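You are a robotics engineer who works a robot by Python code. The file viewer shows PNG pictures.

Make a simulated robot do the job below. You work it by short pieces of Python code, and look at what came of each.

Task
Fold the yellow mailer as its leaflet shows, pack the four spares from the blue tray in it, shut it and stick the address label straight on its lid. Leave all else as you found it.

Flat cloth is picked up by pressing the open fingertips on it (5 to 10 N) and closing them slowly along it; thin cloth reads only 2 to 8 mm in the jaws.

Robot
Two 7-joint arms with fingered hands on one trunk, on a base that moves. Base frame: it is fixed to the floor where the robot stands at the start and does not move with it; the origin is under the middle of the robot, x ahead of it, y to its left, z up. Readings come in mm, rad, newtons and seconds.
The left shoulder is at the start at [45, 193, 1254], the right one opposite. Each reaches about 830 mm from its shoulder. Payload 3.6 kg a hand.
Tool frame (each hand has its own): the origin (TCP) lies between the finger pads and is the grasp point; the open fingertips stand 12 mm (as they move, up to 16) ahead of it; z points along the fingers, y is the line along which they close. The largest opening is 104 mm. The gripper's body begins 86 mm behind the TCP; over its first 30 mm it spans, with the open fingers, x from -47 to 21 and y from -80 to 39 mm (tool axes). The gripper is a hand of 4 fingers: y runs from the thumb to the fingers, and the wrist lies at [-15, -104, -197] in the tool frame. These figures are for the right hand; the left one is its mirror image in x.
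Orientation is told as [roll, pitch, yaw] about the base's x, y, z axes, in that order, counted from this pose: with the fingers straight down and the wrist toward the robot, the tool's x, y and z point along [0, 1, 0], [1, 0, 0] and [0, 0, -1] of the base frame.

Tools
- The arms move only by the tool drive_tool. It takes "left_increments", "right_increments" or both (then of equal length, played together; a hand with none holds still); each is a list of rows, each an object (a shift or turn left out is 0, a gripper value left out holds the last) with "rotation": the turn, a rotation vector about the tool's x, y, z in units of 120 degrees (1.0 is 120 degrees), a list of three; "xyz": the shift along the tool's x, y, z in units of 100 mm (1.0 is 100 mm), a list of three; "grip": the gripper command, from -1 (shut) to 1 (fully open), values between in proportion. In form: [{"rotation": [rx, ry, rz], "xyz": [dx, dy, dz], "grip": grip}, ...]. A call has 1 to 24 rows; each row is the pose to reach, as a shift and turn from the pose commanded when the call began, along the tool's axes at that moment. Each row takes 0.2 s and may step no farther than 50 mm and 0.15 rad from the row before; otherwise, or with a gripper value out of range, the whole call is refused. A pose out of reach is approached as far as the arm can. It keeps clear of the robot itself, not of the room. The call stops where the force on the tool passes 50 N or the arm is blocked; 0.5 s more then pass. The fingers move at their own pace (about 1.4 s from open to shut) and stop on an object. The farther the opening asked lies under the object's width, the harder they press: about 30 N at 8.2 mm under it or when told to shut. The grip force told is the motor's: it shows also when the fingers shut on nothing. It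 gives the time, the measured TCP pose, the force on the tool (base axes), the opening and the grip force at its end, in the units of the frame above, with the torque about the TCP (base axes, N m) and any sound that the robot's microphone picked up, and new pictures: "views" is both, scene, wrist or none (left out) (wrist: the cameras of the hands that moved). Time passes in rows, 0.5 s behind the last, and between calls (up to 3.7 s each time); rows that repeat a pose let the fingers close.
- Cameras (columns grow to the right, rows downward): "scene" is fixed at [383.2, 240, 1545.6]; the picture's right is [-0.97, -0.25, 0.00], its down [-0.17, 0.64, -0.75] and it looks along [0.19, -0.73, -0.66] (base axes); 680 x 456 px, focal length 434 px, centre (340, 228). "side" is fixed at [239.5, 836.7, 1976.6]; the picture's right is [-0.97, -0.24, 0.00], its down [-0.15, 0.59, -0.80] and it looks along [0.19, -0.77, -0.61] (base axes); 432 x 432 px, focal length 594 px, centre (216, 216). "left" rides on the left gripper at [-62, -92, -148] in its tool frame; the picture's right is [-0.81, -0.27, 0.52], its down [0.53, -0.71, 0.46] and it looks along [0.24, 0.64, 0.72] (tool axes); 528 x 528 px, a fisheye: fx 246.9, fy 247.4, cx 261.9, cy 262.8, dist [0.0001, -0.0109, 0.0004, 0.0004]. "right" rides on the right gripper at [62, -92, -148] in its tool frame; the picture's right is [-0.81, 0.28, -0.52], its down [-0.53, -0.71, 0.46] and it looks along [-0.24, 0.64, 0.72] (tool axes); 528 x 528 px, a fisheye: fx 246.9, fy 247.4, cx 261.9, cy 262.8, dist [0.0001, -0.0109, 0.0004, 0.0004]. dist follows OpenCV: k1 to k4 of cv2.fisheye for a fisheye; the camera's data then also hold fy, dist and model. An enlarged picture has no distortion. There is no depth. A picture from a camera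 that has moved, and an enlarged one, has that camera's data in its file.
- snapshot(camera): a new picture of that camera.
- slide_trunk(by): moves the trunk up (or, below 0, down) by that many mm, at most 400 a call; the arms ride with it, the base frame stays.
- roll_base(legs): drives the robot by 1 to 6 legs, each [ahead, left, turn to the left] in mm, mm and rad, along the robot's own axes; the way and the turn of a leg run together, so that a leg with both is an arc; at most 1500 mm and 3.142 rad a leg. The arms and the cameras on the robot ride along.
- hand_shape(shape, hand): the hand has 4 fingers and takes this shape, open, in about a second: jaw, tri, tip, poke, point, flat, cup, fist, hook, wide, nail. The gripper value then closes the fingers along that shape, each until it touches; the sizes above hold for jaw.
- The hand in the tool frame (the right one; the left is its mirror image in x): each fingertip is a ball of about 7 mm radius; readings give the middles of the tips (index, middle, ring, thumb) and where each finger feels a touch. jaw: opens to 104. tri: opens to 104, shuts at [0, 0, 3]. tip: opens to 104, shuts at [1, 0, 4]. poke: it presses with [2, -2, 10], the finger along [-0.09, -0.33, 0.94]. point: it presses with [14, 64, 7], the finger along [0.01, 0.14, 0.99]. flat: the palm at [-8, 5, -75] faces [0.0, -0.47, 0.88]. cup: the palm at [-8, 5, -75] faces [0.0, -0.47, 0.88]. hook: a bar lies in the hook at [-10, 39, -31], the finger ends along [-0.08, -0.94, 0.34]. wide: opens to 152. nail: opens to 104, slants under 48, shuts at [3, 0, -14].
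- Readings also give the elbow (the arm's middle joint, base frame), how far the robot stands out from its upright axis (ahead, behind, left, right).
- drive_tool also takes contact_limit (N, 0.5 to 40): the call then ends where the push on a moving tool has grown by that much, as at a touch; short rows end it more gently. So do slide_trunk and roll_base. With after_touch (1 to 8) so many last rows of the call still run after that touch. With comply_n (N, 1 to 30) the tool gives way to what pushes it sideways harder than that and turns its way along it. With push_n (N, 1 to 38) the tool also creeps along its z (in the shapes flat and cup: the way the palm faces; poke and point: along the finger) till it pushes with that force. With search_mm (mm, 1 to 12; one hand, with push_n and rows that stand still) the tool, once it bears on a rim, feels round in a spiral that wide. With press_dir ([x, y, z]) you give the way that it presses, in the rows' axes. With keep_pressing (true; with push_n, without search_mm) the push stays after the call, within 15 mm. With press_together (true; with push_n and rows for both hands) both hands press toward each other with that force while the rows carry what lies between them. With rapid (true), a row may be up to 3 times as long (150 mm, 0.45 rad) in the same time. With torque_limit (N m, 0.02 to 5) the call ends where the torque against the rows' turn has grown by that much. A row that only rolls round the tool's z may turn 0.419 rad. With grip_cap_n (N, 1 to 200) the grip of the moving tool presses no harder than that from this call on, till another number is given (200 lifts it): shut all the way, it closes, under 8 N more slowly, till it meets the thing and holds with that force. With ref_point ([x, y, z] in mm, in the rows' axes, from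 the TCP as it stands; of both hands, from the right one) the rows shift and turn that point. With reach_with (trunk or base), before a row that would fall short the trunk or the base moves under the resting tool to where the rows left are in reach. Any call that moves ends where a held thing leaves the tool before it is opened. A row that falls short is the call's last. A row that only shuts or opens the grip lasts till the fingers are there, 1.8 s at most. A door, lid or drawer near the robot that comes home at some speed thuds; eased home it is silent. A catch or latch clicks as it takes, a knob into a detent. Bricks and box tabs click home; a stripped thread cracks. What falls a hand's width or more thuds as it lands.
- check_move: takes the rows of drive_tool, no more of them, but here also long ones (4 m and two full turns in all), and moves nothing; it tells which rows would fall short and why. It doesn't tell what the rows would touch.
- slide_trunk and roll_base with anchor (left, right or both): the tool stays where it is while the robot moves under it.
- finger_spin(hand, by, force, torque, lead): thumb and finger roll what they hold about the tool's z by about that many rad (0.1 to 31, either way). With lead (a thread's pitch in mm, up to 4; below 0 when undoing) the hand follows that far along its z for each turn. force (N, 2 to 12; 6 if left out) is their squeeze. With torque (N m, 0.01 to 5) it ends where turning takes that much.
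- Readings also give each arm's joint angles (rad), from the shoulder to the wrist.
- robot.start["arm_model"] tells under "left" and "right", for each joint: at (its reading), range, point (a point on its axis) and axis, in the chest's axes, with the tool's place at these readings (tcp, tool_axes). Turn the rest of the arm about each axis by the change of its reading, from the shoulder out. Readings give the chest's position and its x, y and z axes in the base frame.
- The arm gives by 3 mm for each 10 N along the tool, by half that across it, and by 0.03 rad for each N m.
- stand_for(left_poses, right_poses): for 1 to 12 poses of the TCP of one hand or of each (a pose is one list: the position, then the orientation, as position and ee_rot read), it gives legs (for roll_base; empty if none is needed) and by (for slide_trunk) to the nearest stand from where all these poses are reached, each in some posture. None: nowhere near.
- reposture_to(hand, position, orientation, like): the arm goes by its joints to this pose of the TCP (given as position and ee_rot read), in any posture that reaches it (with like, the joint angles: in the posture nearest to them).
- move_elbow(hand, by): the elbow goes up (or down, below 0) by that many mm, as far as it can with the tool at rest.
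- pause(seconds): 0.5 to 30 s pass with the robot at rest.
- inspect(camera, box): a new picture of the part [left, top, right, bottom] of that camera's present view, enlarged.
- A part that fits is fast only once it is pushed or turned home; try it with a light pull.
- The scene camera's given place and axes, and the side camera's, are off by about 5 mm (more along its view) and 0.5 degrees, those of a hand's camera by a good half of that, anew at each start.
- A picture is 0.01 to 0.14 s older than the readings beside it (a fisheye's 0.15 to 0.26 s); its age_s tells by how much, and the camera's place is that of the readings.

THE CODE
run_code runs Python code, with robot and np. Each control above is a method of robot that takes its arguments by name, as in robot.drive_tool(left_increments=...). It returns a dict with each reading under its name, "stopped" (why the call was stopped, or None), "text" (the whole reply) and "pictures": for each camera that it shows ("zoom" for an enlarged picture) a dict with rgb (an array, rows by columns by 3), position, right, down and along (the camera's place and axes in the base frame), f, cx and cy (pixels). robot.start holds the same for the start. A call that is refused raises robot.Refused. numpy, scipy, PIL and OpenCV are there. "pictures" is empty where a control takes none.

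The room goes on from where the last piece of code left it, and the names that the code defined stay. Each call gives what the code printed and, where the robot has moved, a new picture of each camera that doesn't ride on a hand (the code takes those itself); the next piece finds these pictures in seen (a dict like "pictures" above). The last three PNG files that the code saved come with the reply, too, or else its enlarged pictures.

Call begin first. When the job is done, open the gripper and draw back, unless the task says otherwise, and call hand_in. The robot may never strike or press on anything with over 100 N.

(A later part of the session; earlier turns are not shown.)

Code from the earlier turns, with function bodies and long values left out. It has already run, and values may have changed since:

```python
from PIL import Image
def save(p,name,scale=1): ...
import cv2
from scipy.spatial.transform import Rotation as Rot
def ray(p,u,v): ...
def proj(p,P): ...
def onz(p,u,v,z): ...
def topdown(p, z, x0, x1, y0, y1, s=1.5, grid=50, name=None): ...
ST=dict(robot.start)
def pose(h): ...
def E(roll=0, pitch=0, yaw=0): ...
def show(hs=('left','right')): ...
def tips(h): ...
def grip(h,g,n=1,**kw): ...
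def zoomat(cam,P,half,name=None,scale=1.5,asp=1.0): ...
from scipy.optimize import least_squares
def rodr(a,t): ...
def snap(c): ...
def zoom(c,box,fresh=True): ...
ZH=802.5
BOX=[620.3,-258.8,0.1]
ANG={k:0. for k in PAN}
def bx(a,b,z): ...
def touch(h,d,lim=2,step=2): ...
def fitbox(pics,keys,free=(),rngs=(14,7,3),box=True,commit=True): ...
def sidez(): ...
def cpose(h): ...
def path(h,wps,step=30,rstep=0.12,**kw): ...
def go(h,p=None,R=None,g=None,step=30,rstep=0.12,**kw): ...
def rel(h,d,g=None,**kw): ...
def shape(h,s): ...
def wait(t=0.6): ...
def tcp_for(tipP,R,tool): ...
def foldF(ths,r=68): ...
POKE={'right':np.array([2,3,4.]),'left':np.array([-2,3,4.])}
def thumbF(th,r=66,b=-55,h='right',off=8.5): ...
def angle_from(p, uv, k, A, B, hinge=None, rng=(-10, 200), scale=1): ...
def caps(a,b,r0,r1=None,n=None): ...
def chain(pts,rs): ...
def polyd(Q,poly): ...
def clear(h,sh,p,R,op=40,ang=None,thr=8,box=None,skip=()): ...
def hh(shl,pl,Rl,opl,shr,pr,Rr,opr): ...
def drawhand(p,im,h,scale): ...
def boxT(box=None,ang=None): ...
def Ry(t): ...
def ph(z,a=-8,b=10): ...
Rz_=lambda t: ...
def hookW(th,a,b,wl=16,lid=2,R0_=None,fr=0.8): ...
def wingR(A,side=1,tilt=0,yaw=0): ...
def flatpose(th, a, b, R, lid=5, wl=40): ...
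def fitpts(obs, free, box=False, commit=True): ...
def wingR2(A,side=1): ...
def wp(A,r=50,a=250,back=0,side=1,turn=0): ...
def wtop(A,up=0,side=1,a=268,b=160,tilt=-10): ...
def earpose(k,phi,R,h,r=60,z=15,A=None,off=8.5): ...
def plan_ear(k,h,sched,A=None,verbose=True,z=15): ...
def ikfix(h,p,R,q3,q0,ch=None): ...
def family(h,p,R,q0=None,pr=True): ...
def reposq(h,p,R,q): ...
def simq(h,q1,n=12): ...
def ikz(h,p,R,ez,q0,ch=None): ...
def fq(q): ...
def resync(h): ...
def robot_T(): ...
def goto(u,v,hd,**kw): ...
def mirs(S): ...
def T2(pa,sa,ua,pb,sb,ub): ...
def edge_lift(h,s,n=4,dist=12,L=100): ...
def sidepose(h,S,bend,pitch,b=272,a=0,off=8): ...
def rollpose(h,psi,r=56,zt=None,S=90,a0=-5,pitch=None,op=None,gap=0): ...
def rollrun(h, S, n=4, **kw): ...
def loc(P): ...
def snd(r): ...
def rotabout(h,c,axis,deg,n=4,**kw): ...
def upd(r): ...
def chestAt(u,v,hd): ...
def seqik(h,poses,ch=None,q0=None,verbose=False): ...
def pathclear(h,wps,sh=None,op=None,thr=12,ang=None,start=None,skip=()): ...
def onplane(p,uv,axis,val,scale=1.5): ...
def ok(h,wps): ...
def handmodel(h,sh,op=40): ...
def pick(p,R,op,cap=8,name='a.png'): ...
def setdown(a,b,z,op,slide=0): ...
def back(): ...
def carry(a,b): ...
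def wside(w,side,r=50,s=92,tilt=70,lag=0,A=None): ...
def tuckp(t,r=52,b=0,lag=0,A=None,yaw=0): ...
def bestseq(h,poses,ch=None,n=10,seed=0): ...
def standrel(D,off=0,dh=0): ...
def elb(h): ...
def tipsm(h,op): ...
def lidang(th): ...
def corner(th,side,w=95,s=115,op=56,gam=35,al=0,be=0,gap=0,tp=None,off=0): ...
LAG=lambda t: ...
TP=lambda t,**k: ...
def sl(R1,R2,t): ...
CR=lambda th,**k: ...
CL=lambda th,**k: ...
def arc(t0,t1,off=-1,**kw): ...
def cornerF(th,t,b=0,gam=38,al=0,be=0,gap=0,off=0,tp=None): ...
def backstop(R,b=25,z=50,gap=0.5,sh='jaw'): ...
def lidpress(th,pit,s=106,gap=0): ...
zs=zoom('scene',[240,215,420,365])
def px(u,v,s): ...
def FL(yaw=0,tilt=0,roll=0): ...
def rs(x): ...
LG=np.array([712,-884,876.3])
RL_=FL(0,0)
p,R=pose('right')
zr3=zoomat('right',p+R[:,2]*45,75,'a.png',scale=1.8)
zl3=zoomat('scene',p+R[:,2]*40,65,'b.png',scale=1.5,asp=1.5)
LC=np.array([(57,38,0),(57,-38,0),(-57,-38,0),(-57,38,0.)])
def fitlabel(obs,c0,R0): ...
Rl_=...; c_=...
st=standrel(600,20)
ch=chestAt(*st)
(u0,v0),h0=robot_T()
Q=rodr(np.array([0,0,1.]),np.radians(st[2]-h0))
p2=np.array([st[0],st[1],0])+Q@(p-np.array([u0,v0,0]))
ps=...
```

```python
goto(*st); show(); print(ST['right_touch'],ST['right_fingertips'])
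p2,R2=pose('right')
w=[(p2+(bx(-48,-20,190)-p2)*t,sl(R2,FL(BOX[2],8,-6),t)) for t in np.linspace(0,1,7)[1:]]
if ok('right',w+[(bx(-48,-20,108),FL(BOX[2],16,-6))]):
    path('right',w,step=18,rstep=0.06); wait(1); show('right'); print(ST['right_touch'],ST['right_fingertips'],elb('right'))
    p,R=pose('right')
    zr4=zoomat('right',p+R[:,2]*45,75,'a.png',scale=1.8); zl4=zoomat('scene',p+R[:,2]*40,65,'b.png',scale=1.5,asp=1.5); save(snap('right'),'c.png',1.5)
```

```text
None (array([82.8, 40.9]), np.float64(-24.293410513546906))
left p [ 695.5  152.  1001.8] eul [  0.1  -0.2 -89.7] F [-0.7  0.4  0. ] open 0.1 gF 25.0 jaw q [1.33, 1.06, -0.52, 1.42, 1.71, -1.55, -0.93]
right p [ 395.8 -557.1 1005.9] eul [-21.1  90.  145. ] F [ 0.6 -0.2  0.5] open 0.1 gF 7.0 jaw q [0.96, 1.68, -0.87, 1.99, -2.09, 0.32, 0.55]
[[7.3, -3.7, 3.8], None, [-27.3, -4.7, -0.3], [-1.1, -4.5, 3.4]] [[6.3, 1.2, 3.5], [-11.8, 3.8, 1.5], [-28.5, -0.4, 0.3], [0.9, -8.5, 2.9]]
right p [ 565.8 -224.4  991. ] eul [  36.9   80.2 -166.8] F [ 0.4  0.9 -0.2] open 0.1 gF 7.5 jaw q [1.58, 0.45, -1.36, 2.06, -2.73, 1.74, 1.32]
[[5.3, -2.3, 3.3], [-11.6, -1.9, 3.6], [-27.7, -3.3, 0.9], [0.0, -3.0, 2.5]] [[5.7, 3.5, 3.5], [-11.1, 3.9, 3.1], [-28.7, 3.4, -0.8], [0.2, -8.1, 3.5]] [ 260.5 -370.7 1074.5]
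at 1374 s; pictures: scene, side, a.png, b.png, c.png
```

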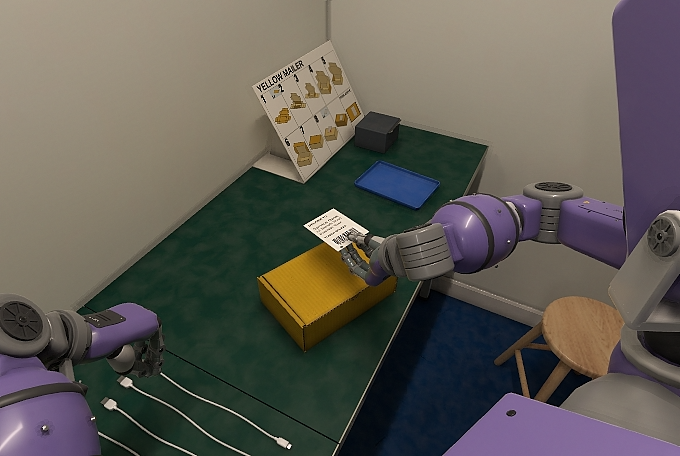

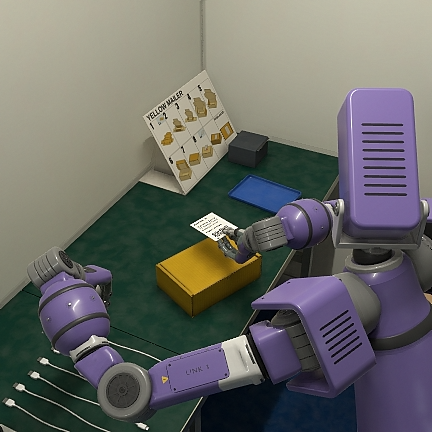

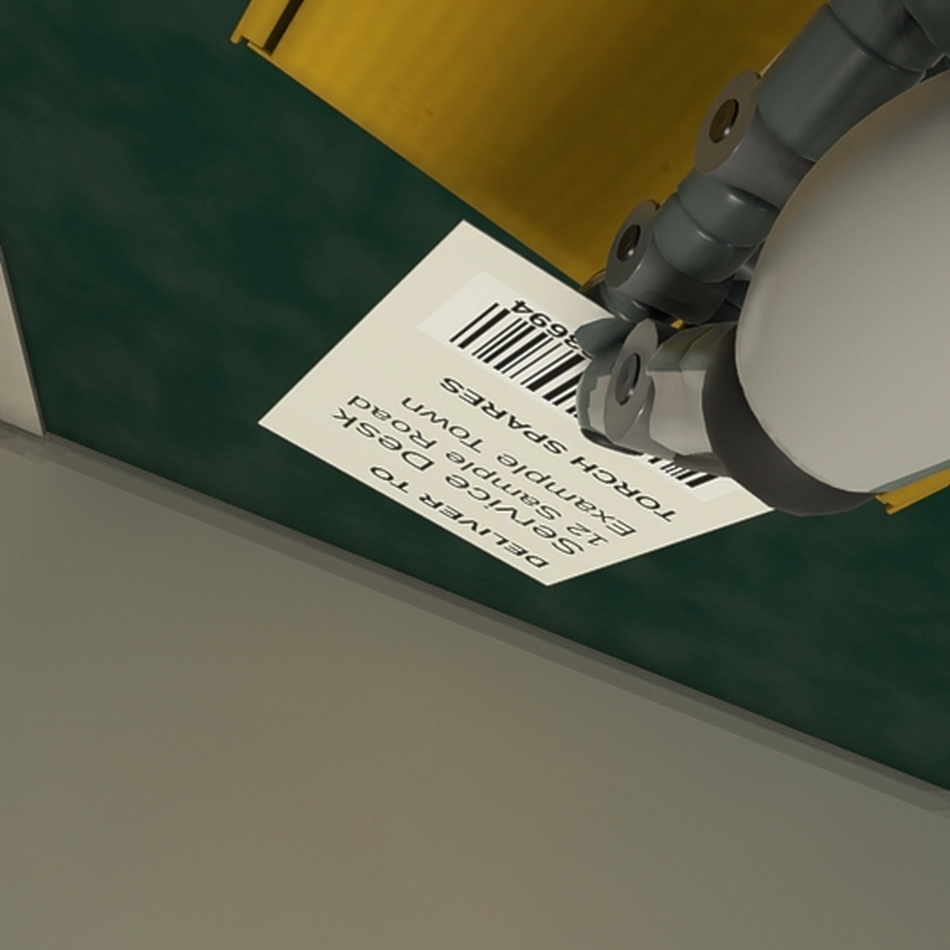

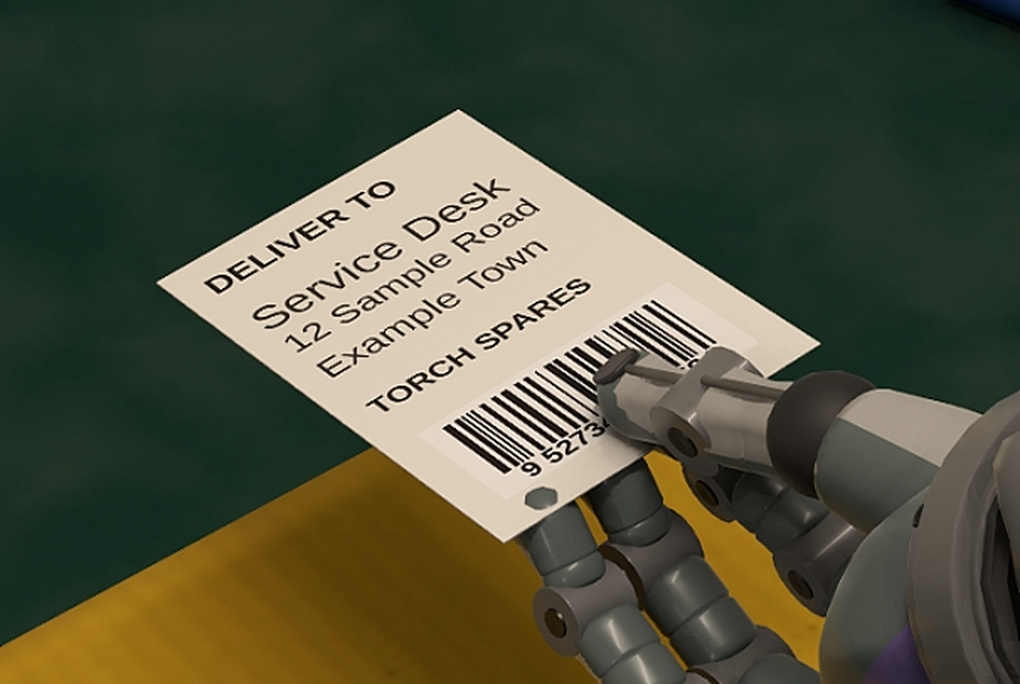

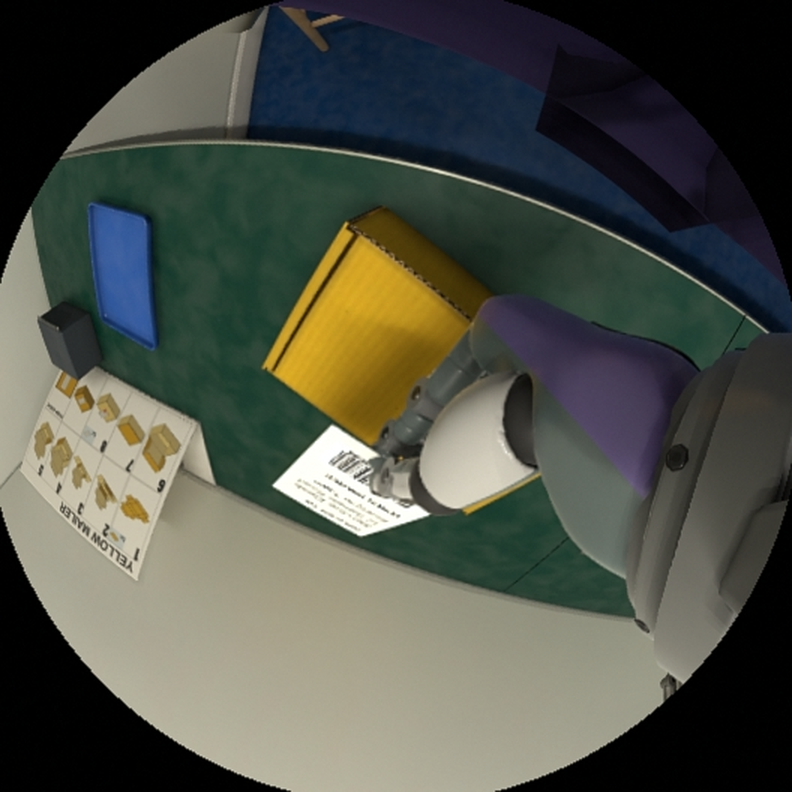

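```python
top=np.array([onz(zs,*px(*c,1.5),ZH+79.8) for c in [(178,284),(603,57),(826,236),(386,516)]])
print(np.round(top,1),np.round(np.linalg.norm(top-np.roll(top,-1,0),axis=1),1))
dirs=[np.degrees(np.arctan2(*(top[0]-top[3])[[1,0]])),np.degrees(np.arctan2(*(top[1]-top[2])[[1,0]])),np.degrees(np.arctan2(*(top[0]-top[1])[[1,0]]))-90,np.degrees(np.arctan2(*(top[3]-top[2])[[1,0]]))-90]
print(top.mean(0),np.round(dirs,2),BOX)
ANG.update(B=90,F=90,SL=89.5,SR=89.5); ANG['lid']=91
x=fitbox([zs,sidez()],['base','SL','SR','lid','F'],free=(),rngs=(4,3,2),commit=False)
c_,Rl_=fitlabel([(zr4,1.8,{0:(550,586),1:(258,423),2:(463,220)}),(zl4,1.5,{0:(156,283),1:(459,109),2:(822,343),3:(503,543)})],p+R[:,2]*50,rodr(np.array([0,0,1.]),np.radians(BOX[2])))
print(R.T@(c_-p),Rot.from_matrix(Rl_).as_euler('xyz',degrees=True))
c2,Rl2=fitlabel([(zl4,1.5,{0:(156,283),1:(459,109),2:(822,343),3:(503,543)})],c_,Rl_); print(R.T@(c2-p),Rot.from_matrix(Rl2).as_euler('xyz',degrees=True))
topdown(zs,ZH+79,470,760,-400,-50,s=2.6,grid=0,name='a.png')
```

```text
[[ 737.5 -139.9  882.3]
 [ 637.5 -367.1  882.3]
 [ 490.9 -303.9  882.3]
 [ 590.4  -76.8  882.3]] [248.3 159.6 247.9 160.1]
[ 614.1 -221.9  882.3] [-23.2 -23.4 -23.8 -23.6] [np.float64(616.8222009361764), np.float64(-223.88054186370053), np.float64(-24.231025926961998)]
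fit [ 614.  -223.   -23.7] n [38, 18] rms 0.23
label fit max res 0.73
[-3.  -6.4 45.3] [ -4.6   8.6 -24.6]
label fit max res 0.03
[-1.6 -4.4 47.5] [ -5.    8.4 -24.9]
at 1374 s; pictures: a.png
```

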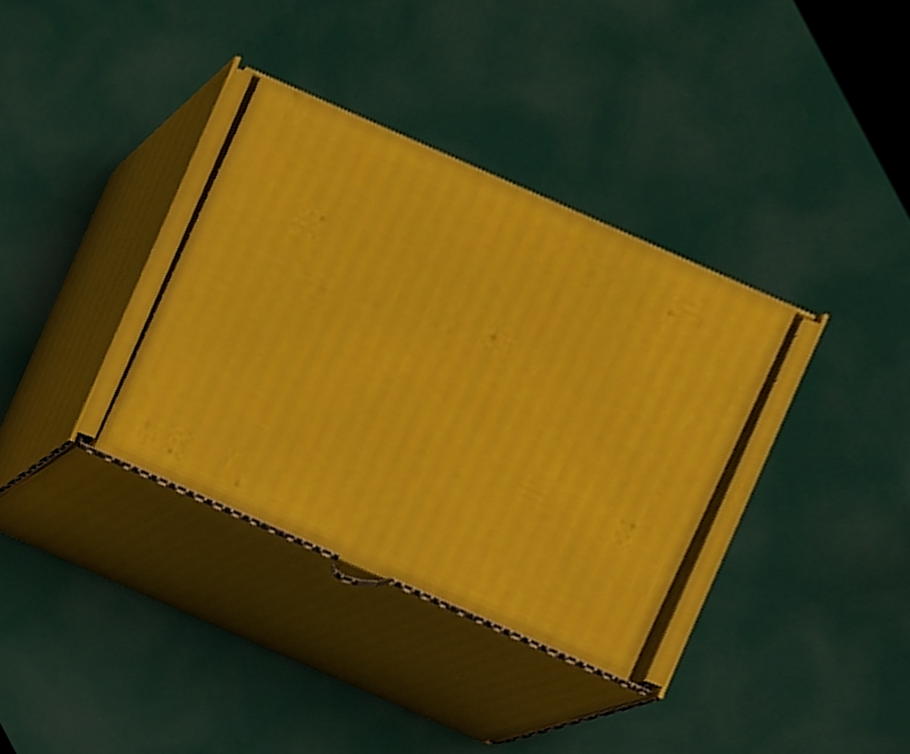

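```python
BOX[:]=[614.1,-222.3,-23.6]; ea,eb=boxT()['base'][0][:,0],boxT()['base'][0][:,1]
Rhl=R.T@Rot.from_euler('xyz',[-4.8,8.5,-24.75],degrees=True).as_matrix(); chl=np.array([-2.5,-5.3,46.3])
def labelpose(tau,dz=0,da=0,db=0,dyaw=0):
    Rl=Rot.from_euler('xyz',[0,tau,BOX[2]+dyaw],degrees=True).as_matrix(); far=bx(57+da,-20+db,79.7+dz); c=far-Rl[:,0]*57
    Rh=Rl@Rhl.T; return c-Rh@chl,Rh
for tau in (12,14,16,18,20):
    ph,Rh=labelpose(tau); print(tau,np.round(loc(ph),1),clear('right','jaw',ph,Rh,-7,thr=15),clear('right','jaw',ph,Rh,8,thr=15))
for yw in (-45,-70):
    Rp=E(0,0,BOX[2]+yw); pp=tcp_for(bx(49,-20,90),Rp,POKE['left'])
    print(yw,seqik('left',[(pp+[0,0,60],Rp),(pp,Rp)]),hh('poke',pp,Rp,0,'jaw',*labelpose(16),8))
print(ok('right',[labelpose(16,40),labelpose(16,0),(labelpose(16)[0]-ea*50,labelpose(16)[1])]))
```

```text
12 [-45.2 -23.   95.4] {'index-F': 1, 'index-lid': 4, 'index-tuck': 4, 'itip-lid': 6, 'mid-F': -8, 'mid-lid': -7, 'mid-tuck': -6, 'ttip-lid': 13} {'index-F': -3, 'index-lid': -1, 'index-tuck': -1, 'itip-lid': -1, 'itip-tuck': 14, 'mid-F': -9, 'mid-lid': -9, 'mid-tuck': -9}
14 [-44.5 -23.   99. ] {'index-F': 5, 'index-lid': 8, 'index-tuck': 8, 'itip-lid': 10, 'mid-F': -6, 'mid-lid': -3, 'mid-tuck': -3} {'index-F': 2, 'index-lid': 4, 'index-tuck': 4, 'itip-lid': 3, 'mid-F': -9, 'mid-lid': -7, 'mid-tuck': -6}
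16 [-43.8 -23.  102.5] {'index-F': 10, 'index-lid': 12, 'index-tuck': 12, 'itip-lid': 13, 'mid-F': -2, 'mid-lid': 1, 'mid-tuck': 1} {'index-F': 6, 'index-lid': 8, 'index-tuck': 8, 'itip-lid': 6, 'mid-F': -6, 'mid-lid': -3, 'mid-tuck': -3}
18 [-43. -23. 106.] {'index-F': 14, 'mid-F': 3, 'mid-lid': 6, 'mid-tuck': 6} {'index-F': 11, 'index-lid': 13, 'index-tuck': 13, 'itip-lid': 10, 'mid-F': -1, 'mid-lid': 2, 'mid-tuck': 2}
20 [-42.  -23.  109.5] {'mid-F': 7, 'mid-lid': 10, 'mid-tuck': 10} {'itip-lid': 13, 'mid-F': 4, 'mid-lid': 6, 'mid-tuck': 6}
-45 [(0.0, 0.62, 1117), (0.0, 0.6, 1087)] 47
-70 [(0.0, 0.51, 1128), (0.0, 0.48, 1101)] 55
True
at 1374 s; pictures: scene, side
```

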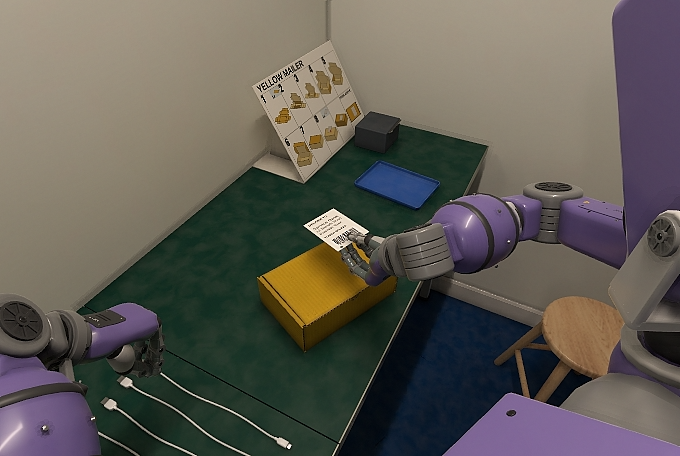

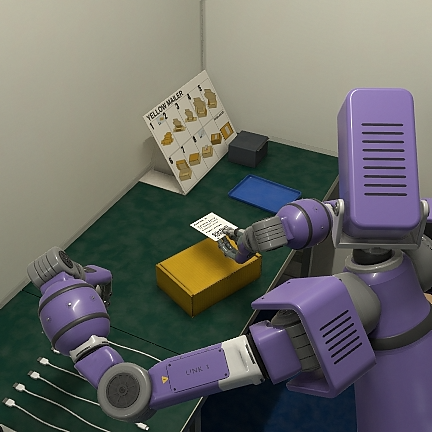

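```python
path('right',[labelpose(20,40),labelpose(20,8)],step=10,rstep=0.05); wait(1); show('right'); print(ST['right_touch'],ST['right_fingertips'])
p,R=pose('right')
zr5=zoomat('right',p+R[:,2]*45,75,None); zl5=zoom('scene',[275,225,380,310])
def lab_overlay(z,name,scale):
    im=cv2.resize(z['rgb'],None,fx=scale,fy=scale,interpolation=cv2.INTER_CUBIC)
    Q=np.array([bx(a,-20+b,79.7 if a>0 else 77) for a,b,_ in LC]); uv=(proj(z,Q)+.5)*scale-.5
    cv2.polylines(im,[np.round(uv*8).astype(np.int32)],True,(255,0,60),1,cv2.LINE_AA,3); Image.fromarray(im).save(name)
lab_overlay(zr5,'a.png',1.8); lab_overlay(zl5,'b.png',1.6)
```

```text
right p [ 565.8 -230.1  919.1] eul [  3.2  70.5 160.1] F [ 0.5  0.6 -0.3] open 0.1 gF 6.4 jaw q [1.53, 0.48, -1.37, 1.93, -2.57, 1.56, 1.32]
[[7.5, -2.6, 3.9], [-10.9, -3.0, 2.3], [-27.1, -2.6, -0.2], [0.4, -3.0, 3.1]] [[5.7, 3.5, 3.5], [-11.1, 3.9, 3.1], [-26.9, 1.7, 0.2], [0.2, -8.1, 3.5]]
at 1378 s; pictures: scene, side, a.png, b.png
```

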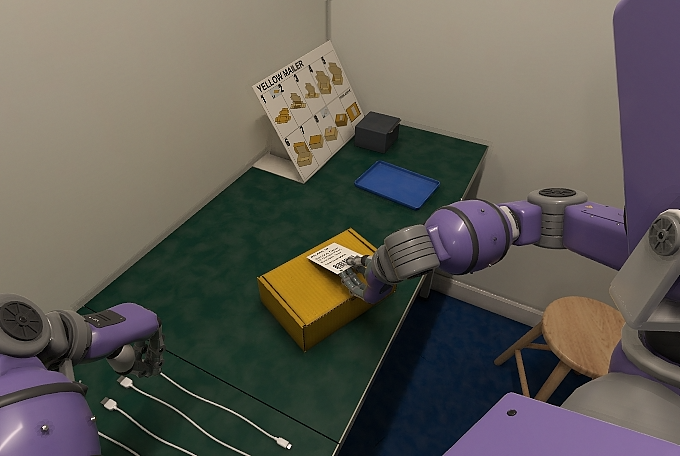

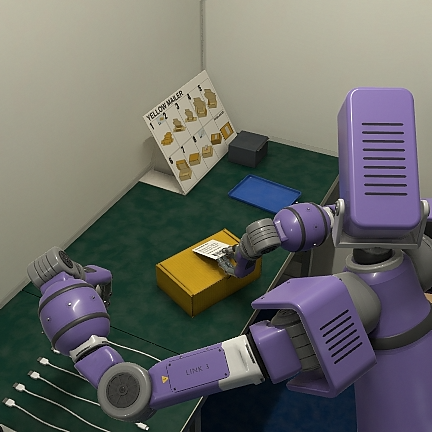

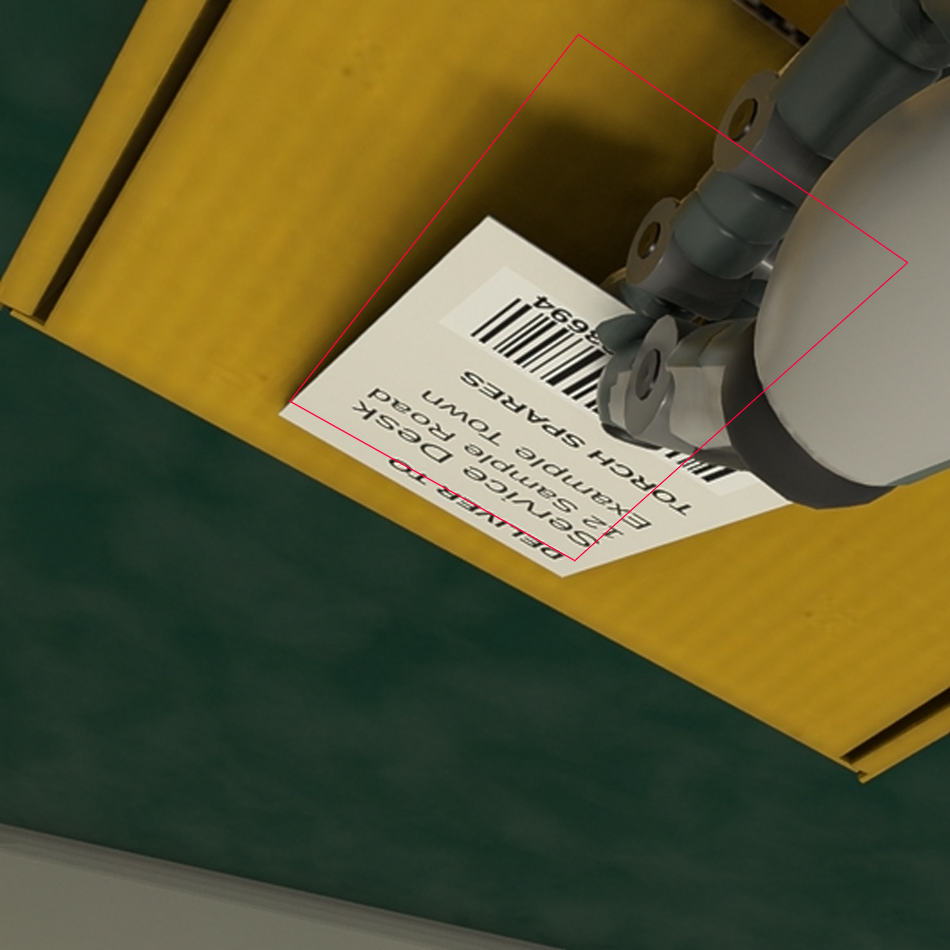

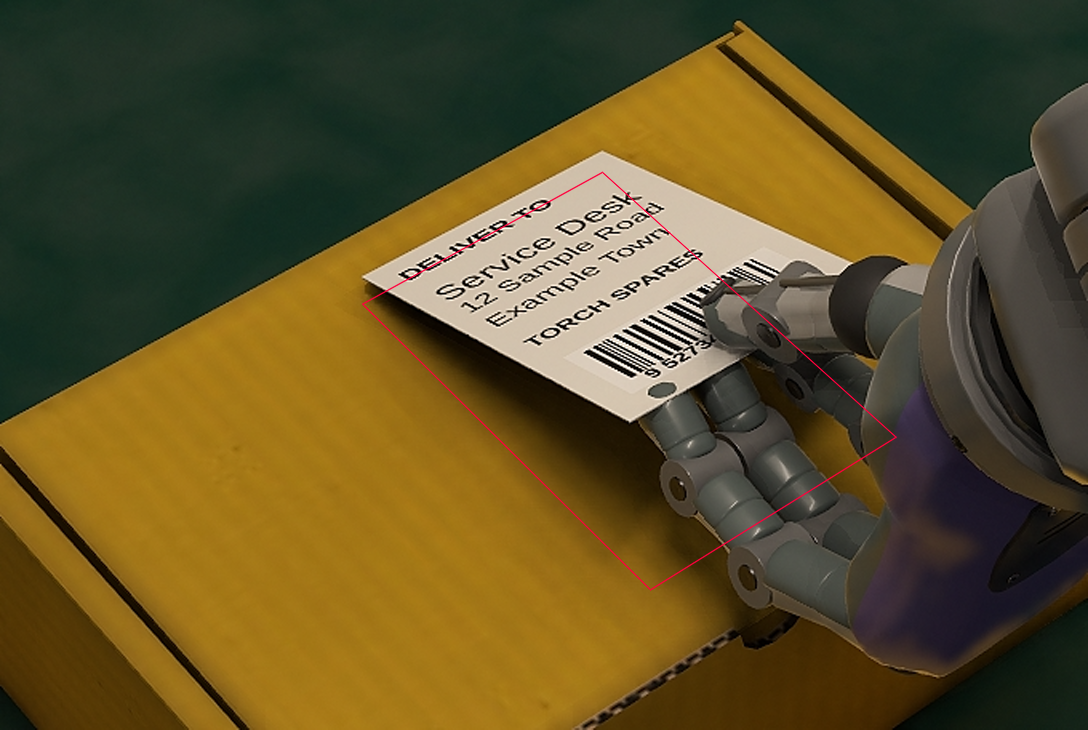

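```python
Rb0=boxT()['base'][0]
def report(c_,Rl_):
    Q=np.array([loc(c_+Rl_@k) for k in LC]); print(np.round(Q,1).tolist(),'eul',np.round(Rot.from_matrix(Rb0.T@Rl_).as_euler('xyz',degrees=True),2)); return Q
c0_=p+R@chl; R0l=R@Rhl
o1=(zr5,1.8,{0:(563,577),1:(279,413),2:(488,216)}); o2=(zl5,1.6,{0:(361,277),1:(603,152),3:(631,422)})
report(c0_,R0l)
c_,Rl_=fitlabel([o1,o2],c0_,R0l); report(c_,Rl_)
report(*fitlabel([o1],c0_,R0l)); report(*fitlabel([o2],c0_,R0l))
# lid back edge as seen by each camera
for pic,s,pts in ((zr5,1.8,[(47,330),(845,764)]),(zl5,1.6,[(2,424),(716,42)])):
    Q=np.array([loc(onz(pic,*px(*c,s),ZH+79.7)) for c in pts]); print(np.round(Q,1).tolist(), np.degrees(np.arctan((Q[0,0]-Q[1,0])/(Q[0,1]-Q[1,1]))))
```

```text
[[57.9, 14.2, 86.4], [57.6, -61.8, 86.6], [-49.4, -61.4, 125.9], [-49.1, 14.6, 125.7]] eul [-0.1 20.2 -0.2]
label fit max res 0.91
[[58.6, 16.7, 85.5], [57.7, -59.3, 83.9], [-49.2, -58.9, 123.7], [-48.3, 17.1, 125.2]] eul [ 1.2 20.4 -0.2]
label fit max res 0.0
[[60.1, 17.5, 82.8], [59.5, -58.5, 81.8], [-47.6, -58.1, 121.1], [-46.9, 17.9, 122.1]] eul [ 0.9 20.2 -0.2]
label fit max res 0.0
[[59.3, 16.3, 85.9], [58.6, -59.6, 84.3], [-48.5, -59.5, 123.3], [-47.8, 16.5, 124.9]] eul [ 1.3 20.  -0.1]
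[[74.8, -108.8, 79.7], [74.6, 116.4, 79.7]] -0.034175592833346514
[[77.8, 109.2, 79.7], [77.2, -113.0, 79.7]] 0.17088579942693166
at 1378 s; pictures: none, as the robot has not moved
```

```python
pc,Rc=cpose('right'); Rhl=Rc.T@Rl_; chl=Rc.T@(c_-pc)
shape('left','poke'); grip('left',-1,n=2,grip_cap_n=25)
Rp=E(0,0,BOX[2]-55); pp=tcp_for(bx(50,-20,90),Rp,POKE['left'])
wl=[(pp+[0,0,110]+eb*120,Rp),(pp+[0,0,45],Rp)]
if ok('left',wl+[(pp-[0,0,10],Rp)]): print(pathclear('left',wl,op=0)); path('left',wl,step=25)
go('right',*labelpose(20,2.5),step=2); wait(0.8)
zr6=zoomat('right',bx(25,-20,90),75,None); lab_overlay(zr6,'a.png',1.8)
zl6=zoomat('left',bx(10,-20,90),80,None); lab_overlay(zl6,'b.png',1.8); print(ST['right_touch']); show()
```

```text
{}
[[7.5, -2.1, 4.8], [-10.8, -2.8, 1.9], [-27.1, -3.7, -0.2], [-0.6, -2.8, 2.5]]
left p [ 653.4 -259.8  941.5] eul [ -0.    0.1 -78.8] F [0.1 0.1 0. ] open 0.1 gF 0.0 poke q [1.62, 0.13, -0.91, 1.01, 1.08, -1.19, -0.3]
right p [ 564.6 -226.8  918.4] eul [  6.1  70.8 163.6] F [0.5 0.  0.1] open 0.1 gF 6.3 jaw q [1.53, 0.47, -1.38, 1.93, -2.58, 1.56, 1.31]
at 1386 s; pictures: scene, side, a.png, b.png
```

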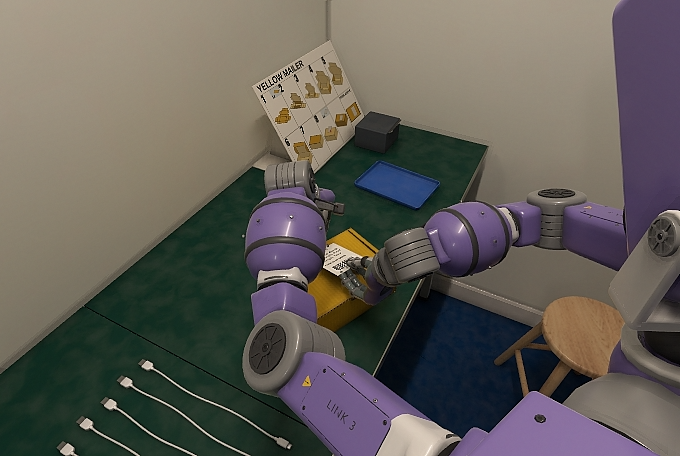

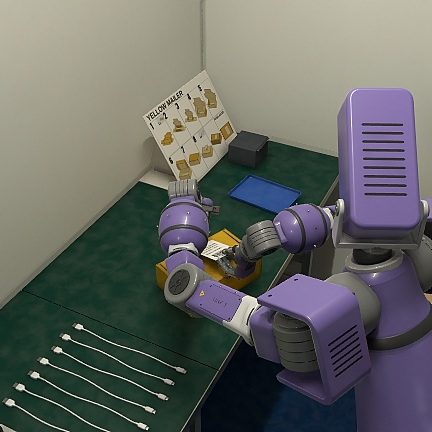

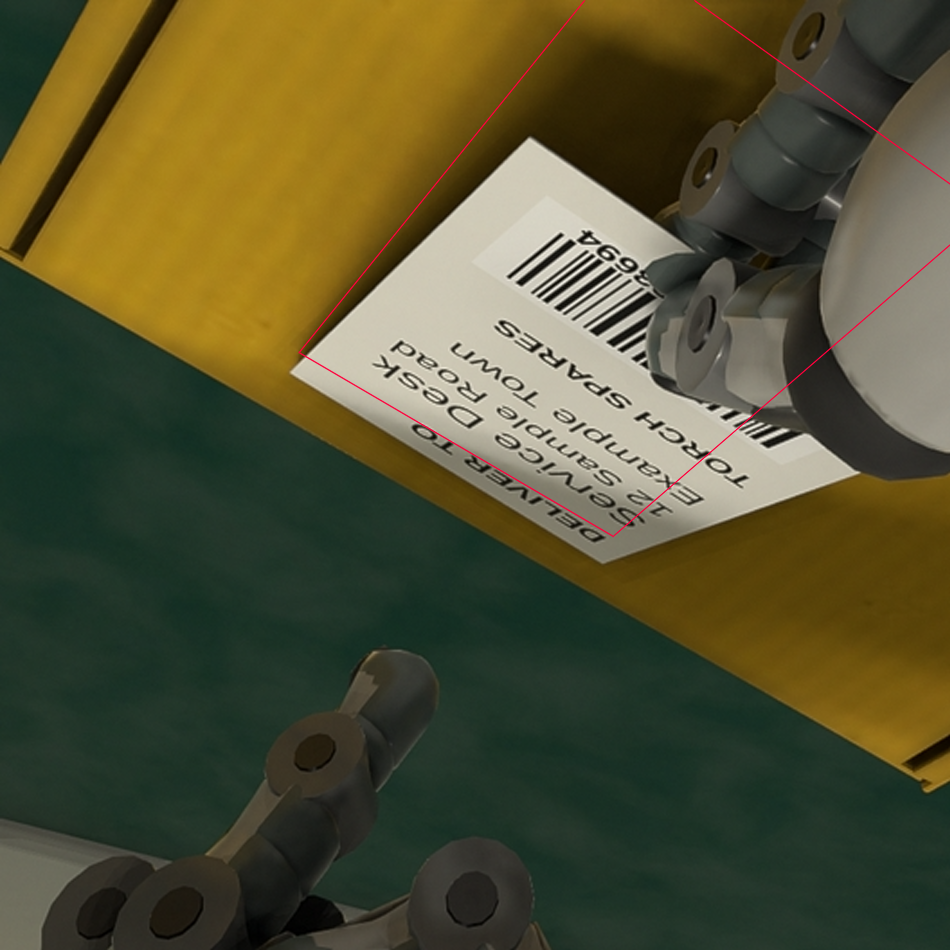

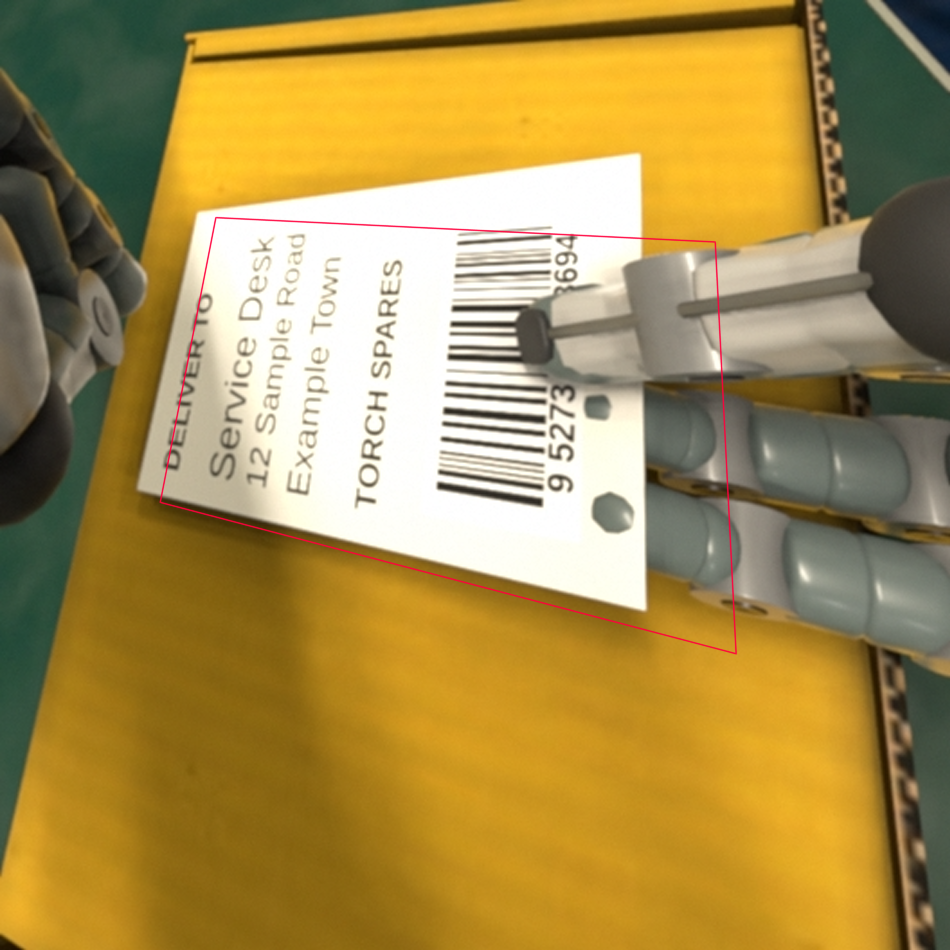

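```python
p,R=pose('right'); print(p-cpose('right')[0])
c0_=p+R@chl; R0l=R@Rhl
o1=(zr6,1.8,{0:(604,563),1:(290,372),2:(531,137)}); o2=(zl6,1.8,{0:(137,490),1:(196,212),2:(640,153),3:(646,610)})
report(c0_,R0l)
c_,Rl_=fitlabel([o1,o2],c0_,R0l); report(c_,Rl_)
report(*fitlabel([o1],c0_,R0l)); report(*fitlabel([o2],c0_,R0l))
for pic,s,pts in ((zr6,1.8,[(24,262),(905,771)]),(zl6,1.8,[(189,62),(0,880)]),(zl6,1.8,[(801,26),(897,945)])):
    Q=np.array([loc(onz(pic,*px(*c,s),ZH+79.2)) for c in pts]); print(np.round(Q,1).tolist(), np.degrees(np.arctan((Q[0,0]-Q[1,0])/(Q[0,1]-Q[1,1]))))
```

```text
[-0.9 -1.5  1.5]
[[56.8, 16.2, 83.5], [56.7, -59.8, 83.3], [-50.3, -59.7, 122.7], [-50.2, 16.2, 122.8]] eul [ 0.1 20.2 -0. ]
label fit max res 2.0
[[62.1, 18.1, 83.4], [62.1, -57.8, 81.1], [-46.1, -58.9, 117.2], [-46.1, 17.0, 119.4]] eul [ 1.8 18.4  0.6]
label fit max res 0.0
[[59.7, 18.8, 84.5], [59.4, -57.2, 82.9], [-48.8, -57.6, 118.8], [-48.5, 18.4, 120.5]] eul [ 1.4 18.4  0.2]
label fit max res 0.11
[[63.1, 16.7, 81.5], [63.3, -59.3, 80.0], [-45.0, -60.3, 115.5], [-45.2, 15.7, 117.0]] eul [ 1.2 18.2  0.5]
[[75.0, -110.5, 79.2], [76.9, 116.3, 79.2]] 0.47879859886394527
[[77.4, -111.2, 79.2], [78.5, 102.5, 79.2]] 0.3009694448244241
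[[-74.0, -108.2, 79.2], [-74.1, 50.5, 79.2]] -0.03580589813401481
at 1386 s; pictures: none, as the robot has not moved
```

```python
pc,Rc=cpose('right')
Rl_=Rb0@Rot.from_euler('xyz',[1.4,18.3,0.5],degrees=True).as_matrix(); c_=bx(61,-20.3,82.3)-Rl_[:,0]*57
Rhl=Rc.T@Rl_; chl=Rc.T@(c_-pc)
go('right',*labelpose(18.5,3),step=1.5,rstep=0.02); wait(0.6); print(pose('right')[0]-cpose('right')[0])
go('right',*labelpose(18.5,-0.5),step=1.2); wait(0.8); print(pose('right')[0]-cpose('right')[0]); show('right'); print(ST['right_touch'])
zr7=zoomat('right',bx(25,-20,90),75,None); lab_overlay(zr7,'a.png',1.8)
zl7=zoomat('left',bx(10,-20,90),80,None); lab_overlay(zl7,'b.png',1.8)
```

```text
[ 2.  -1.4 -0.6]
[ 1.4 -2.  -0.5]
right p [ 563.8 -224.7  913.7] eul [ 10.4  70.6 167.6] F [-1.3  0.4  0. ] open 0.1 gF 6.2 jaw q [1.52, 0.46, -1.4, 1.93, -2.6, 1.59, 1.32]
[[7.6, -2.4, 3.2], [-10.8, -3.4, 2.0], [-26.8, -3.9, -0.3], [-0.4, -1.8, 3.1]]
at 1389 s; pictures: scene, side, a.png, b.png
```

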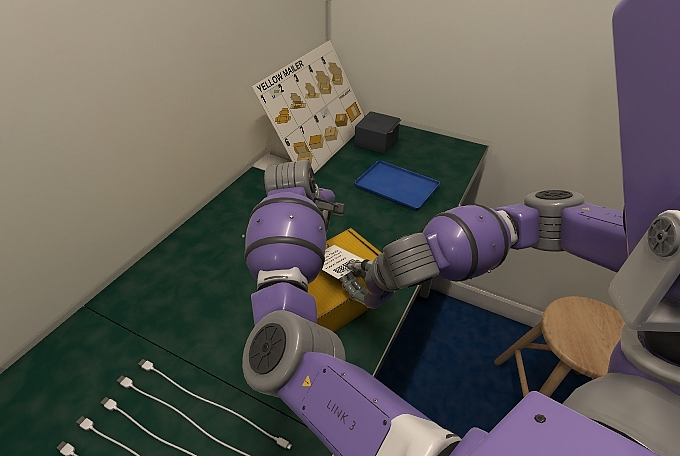

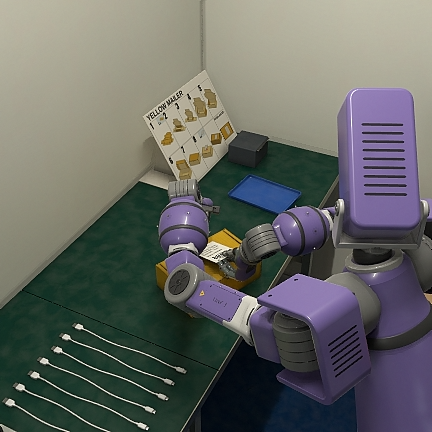

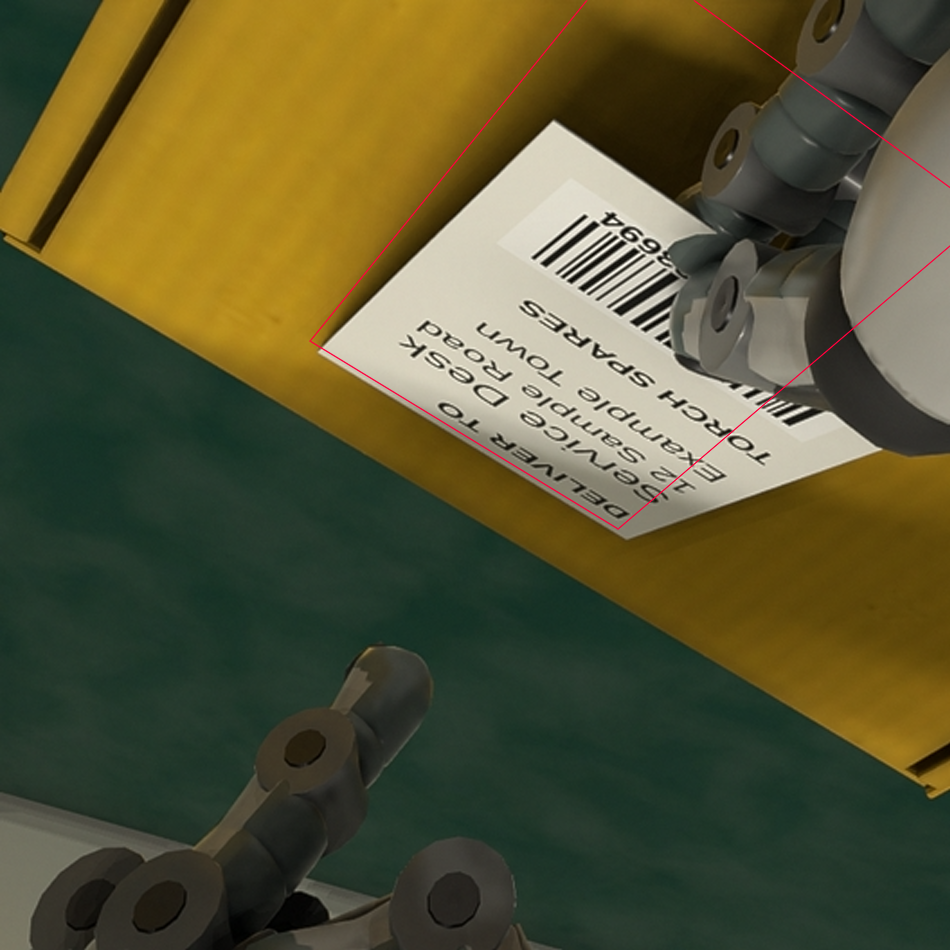

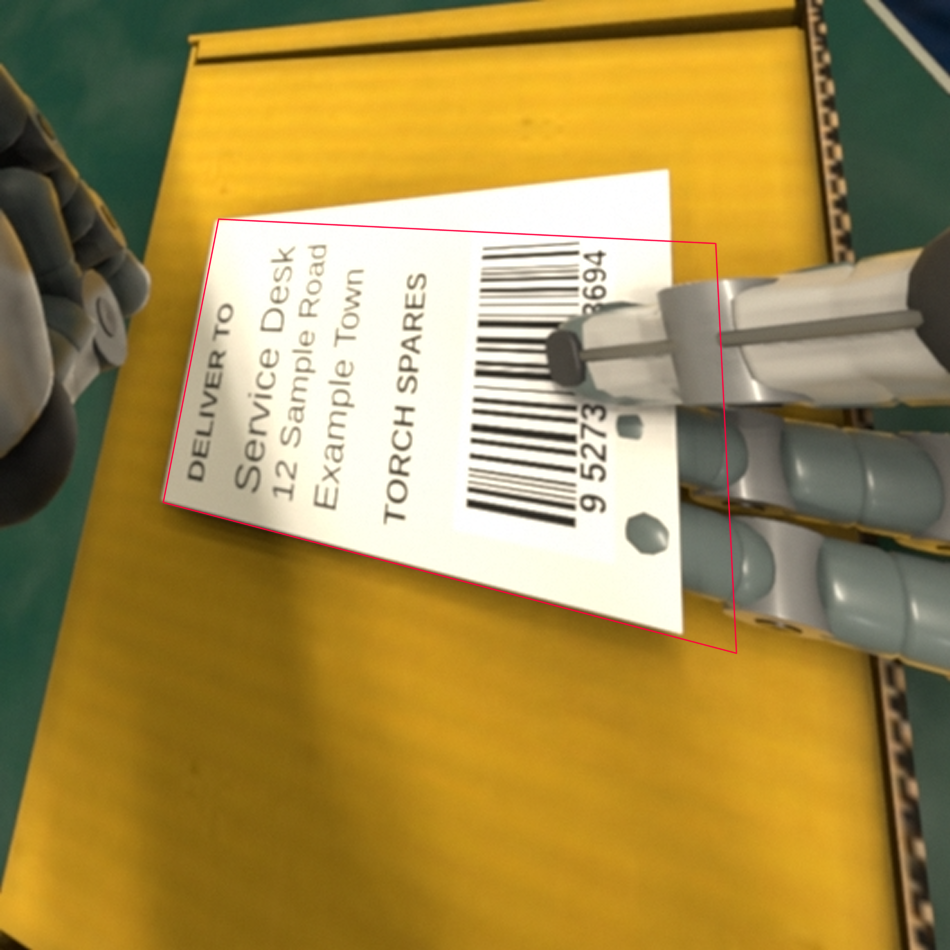

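```python
rel('right',[0,0,-1.5],step=1); wait(0.5)
pp=tcp_for(bx(50.5,-20,90),Rp,POKE['left'])
go('left',pp+[0,0,8],Rp,step=8); wait(0.6); print(loc(tips('left')[0]))
touch('left',[0,0,-13],lim=2,step=1.2); show(); print(loc(tips('left')[0]),ST['left_touch'],ST['right_touch'])
zr8=zoomat('right',bx(25,-20,90),75,None); lab_overlay(zr8,'a.png',1.8)
zl8=zoomat('left',bx(10,-20,90),70,None); lab_overlay(zl8,'b.png',1.8)
```

```text
[ 49.3 -22.5  97.6]
STOPPED: stopped in row 10 (left hand): the force on the tool changed by as much as was asked; the commanded pose now l
left p [ 653.2 -261.7  894.6] eul [ -0.    0.1 -78.8] F [0.1 0.7 0.4] open 0.1 gF 0.0 poke q [1.55, 0.11, -0.92, 0.95, 1.06, -1.11, -0.36]
right p [ 563.5 -223.7  912.5] eul [ 10.4  70.6 167.6] F [ 0.1  0.1 -0.6] open 0.1 gF 6.5 jaw q [1.52, 0.46, -1.4, 1.93, -2.6, 1.59, 1.32]
[ 50.8 -21.7  88.7] [[-5.2, 4.2, 10.6], None, None, None] [[6.7, -2.1, 4.2], [-10.5, -2.9, 1.3], [-27.7, -3.8, 0.1], [0.1, -2.9, 2.8]]
at 1395 s; pictures: scene, side, a.png, b.png
```

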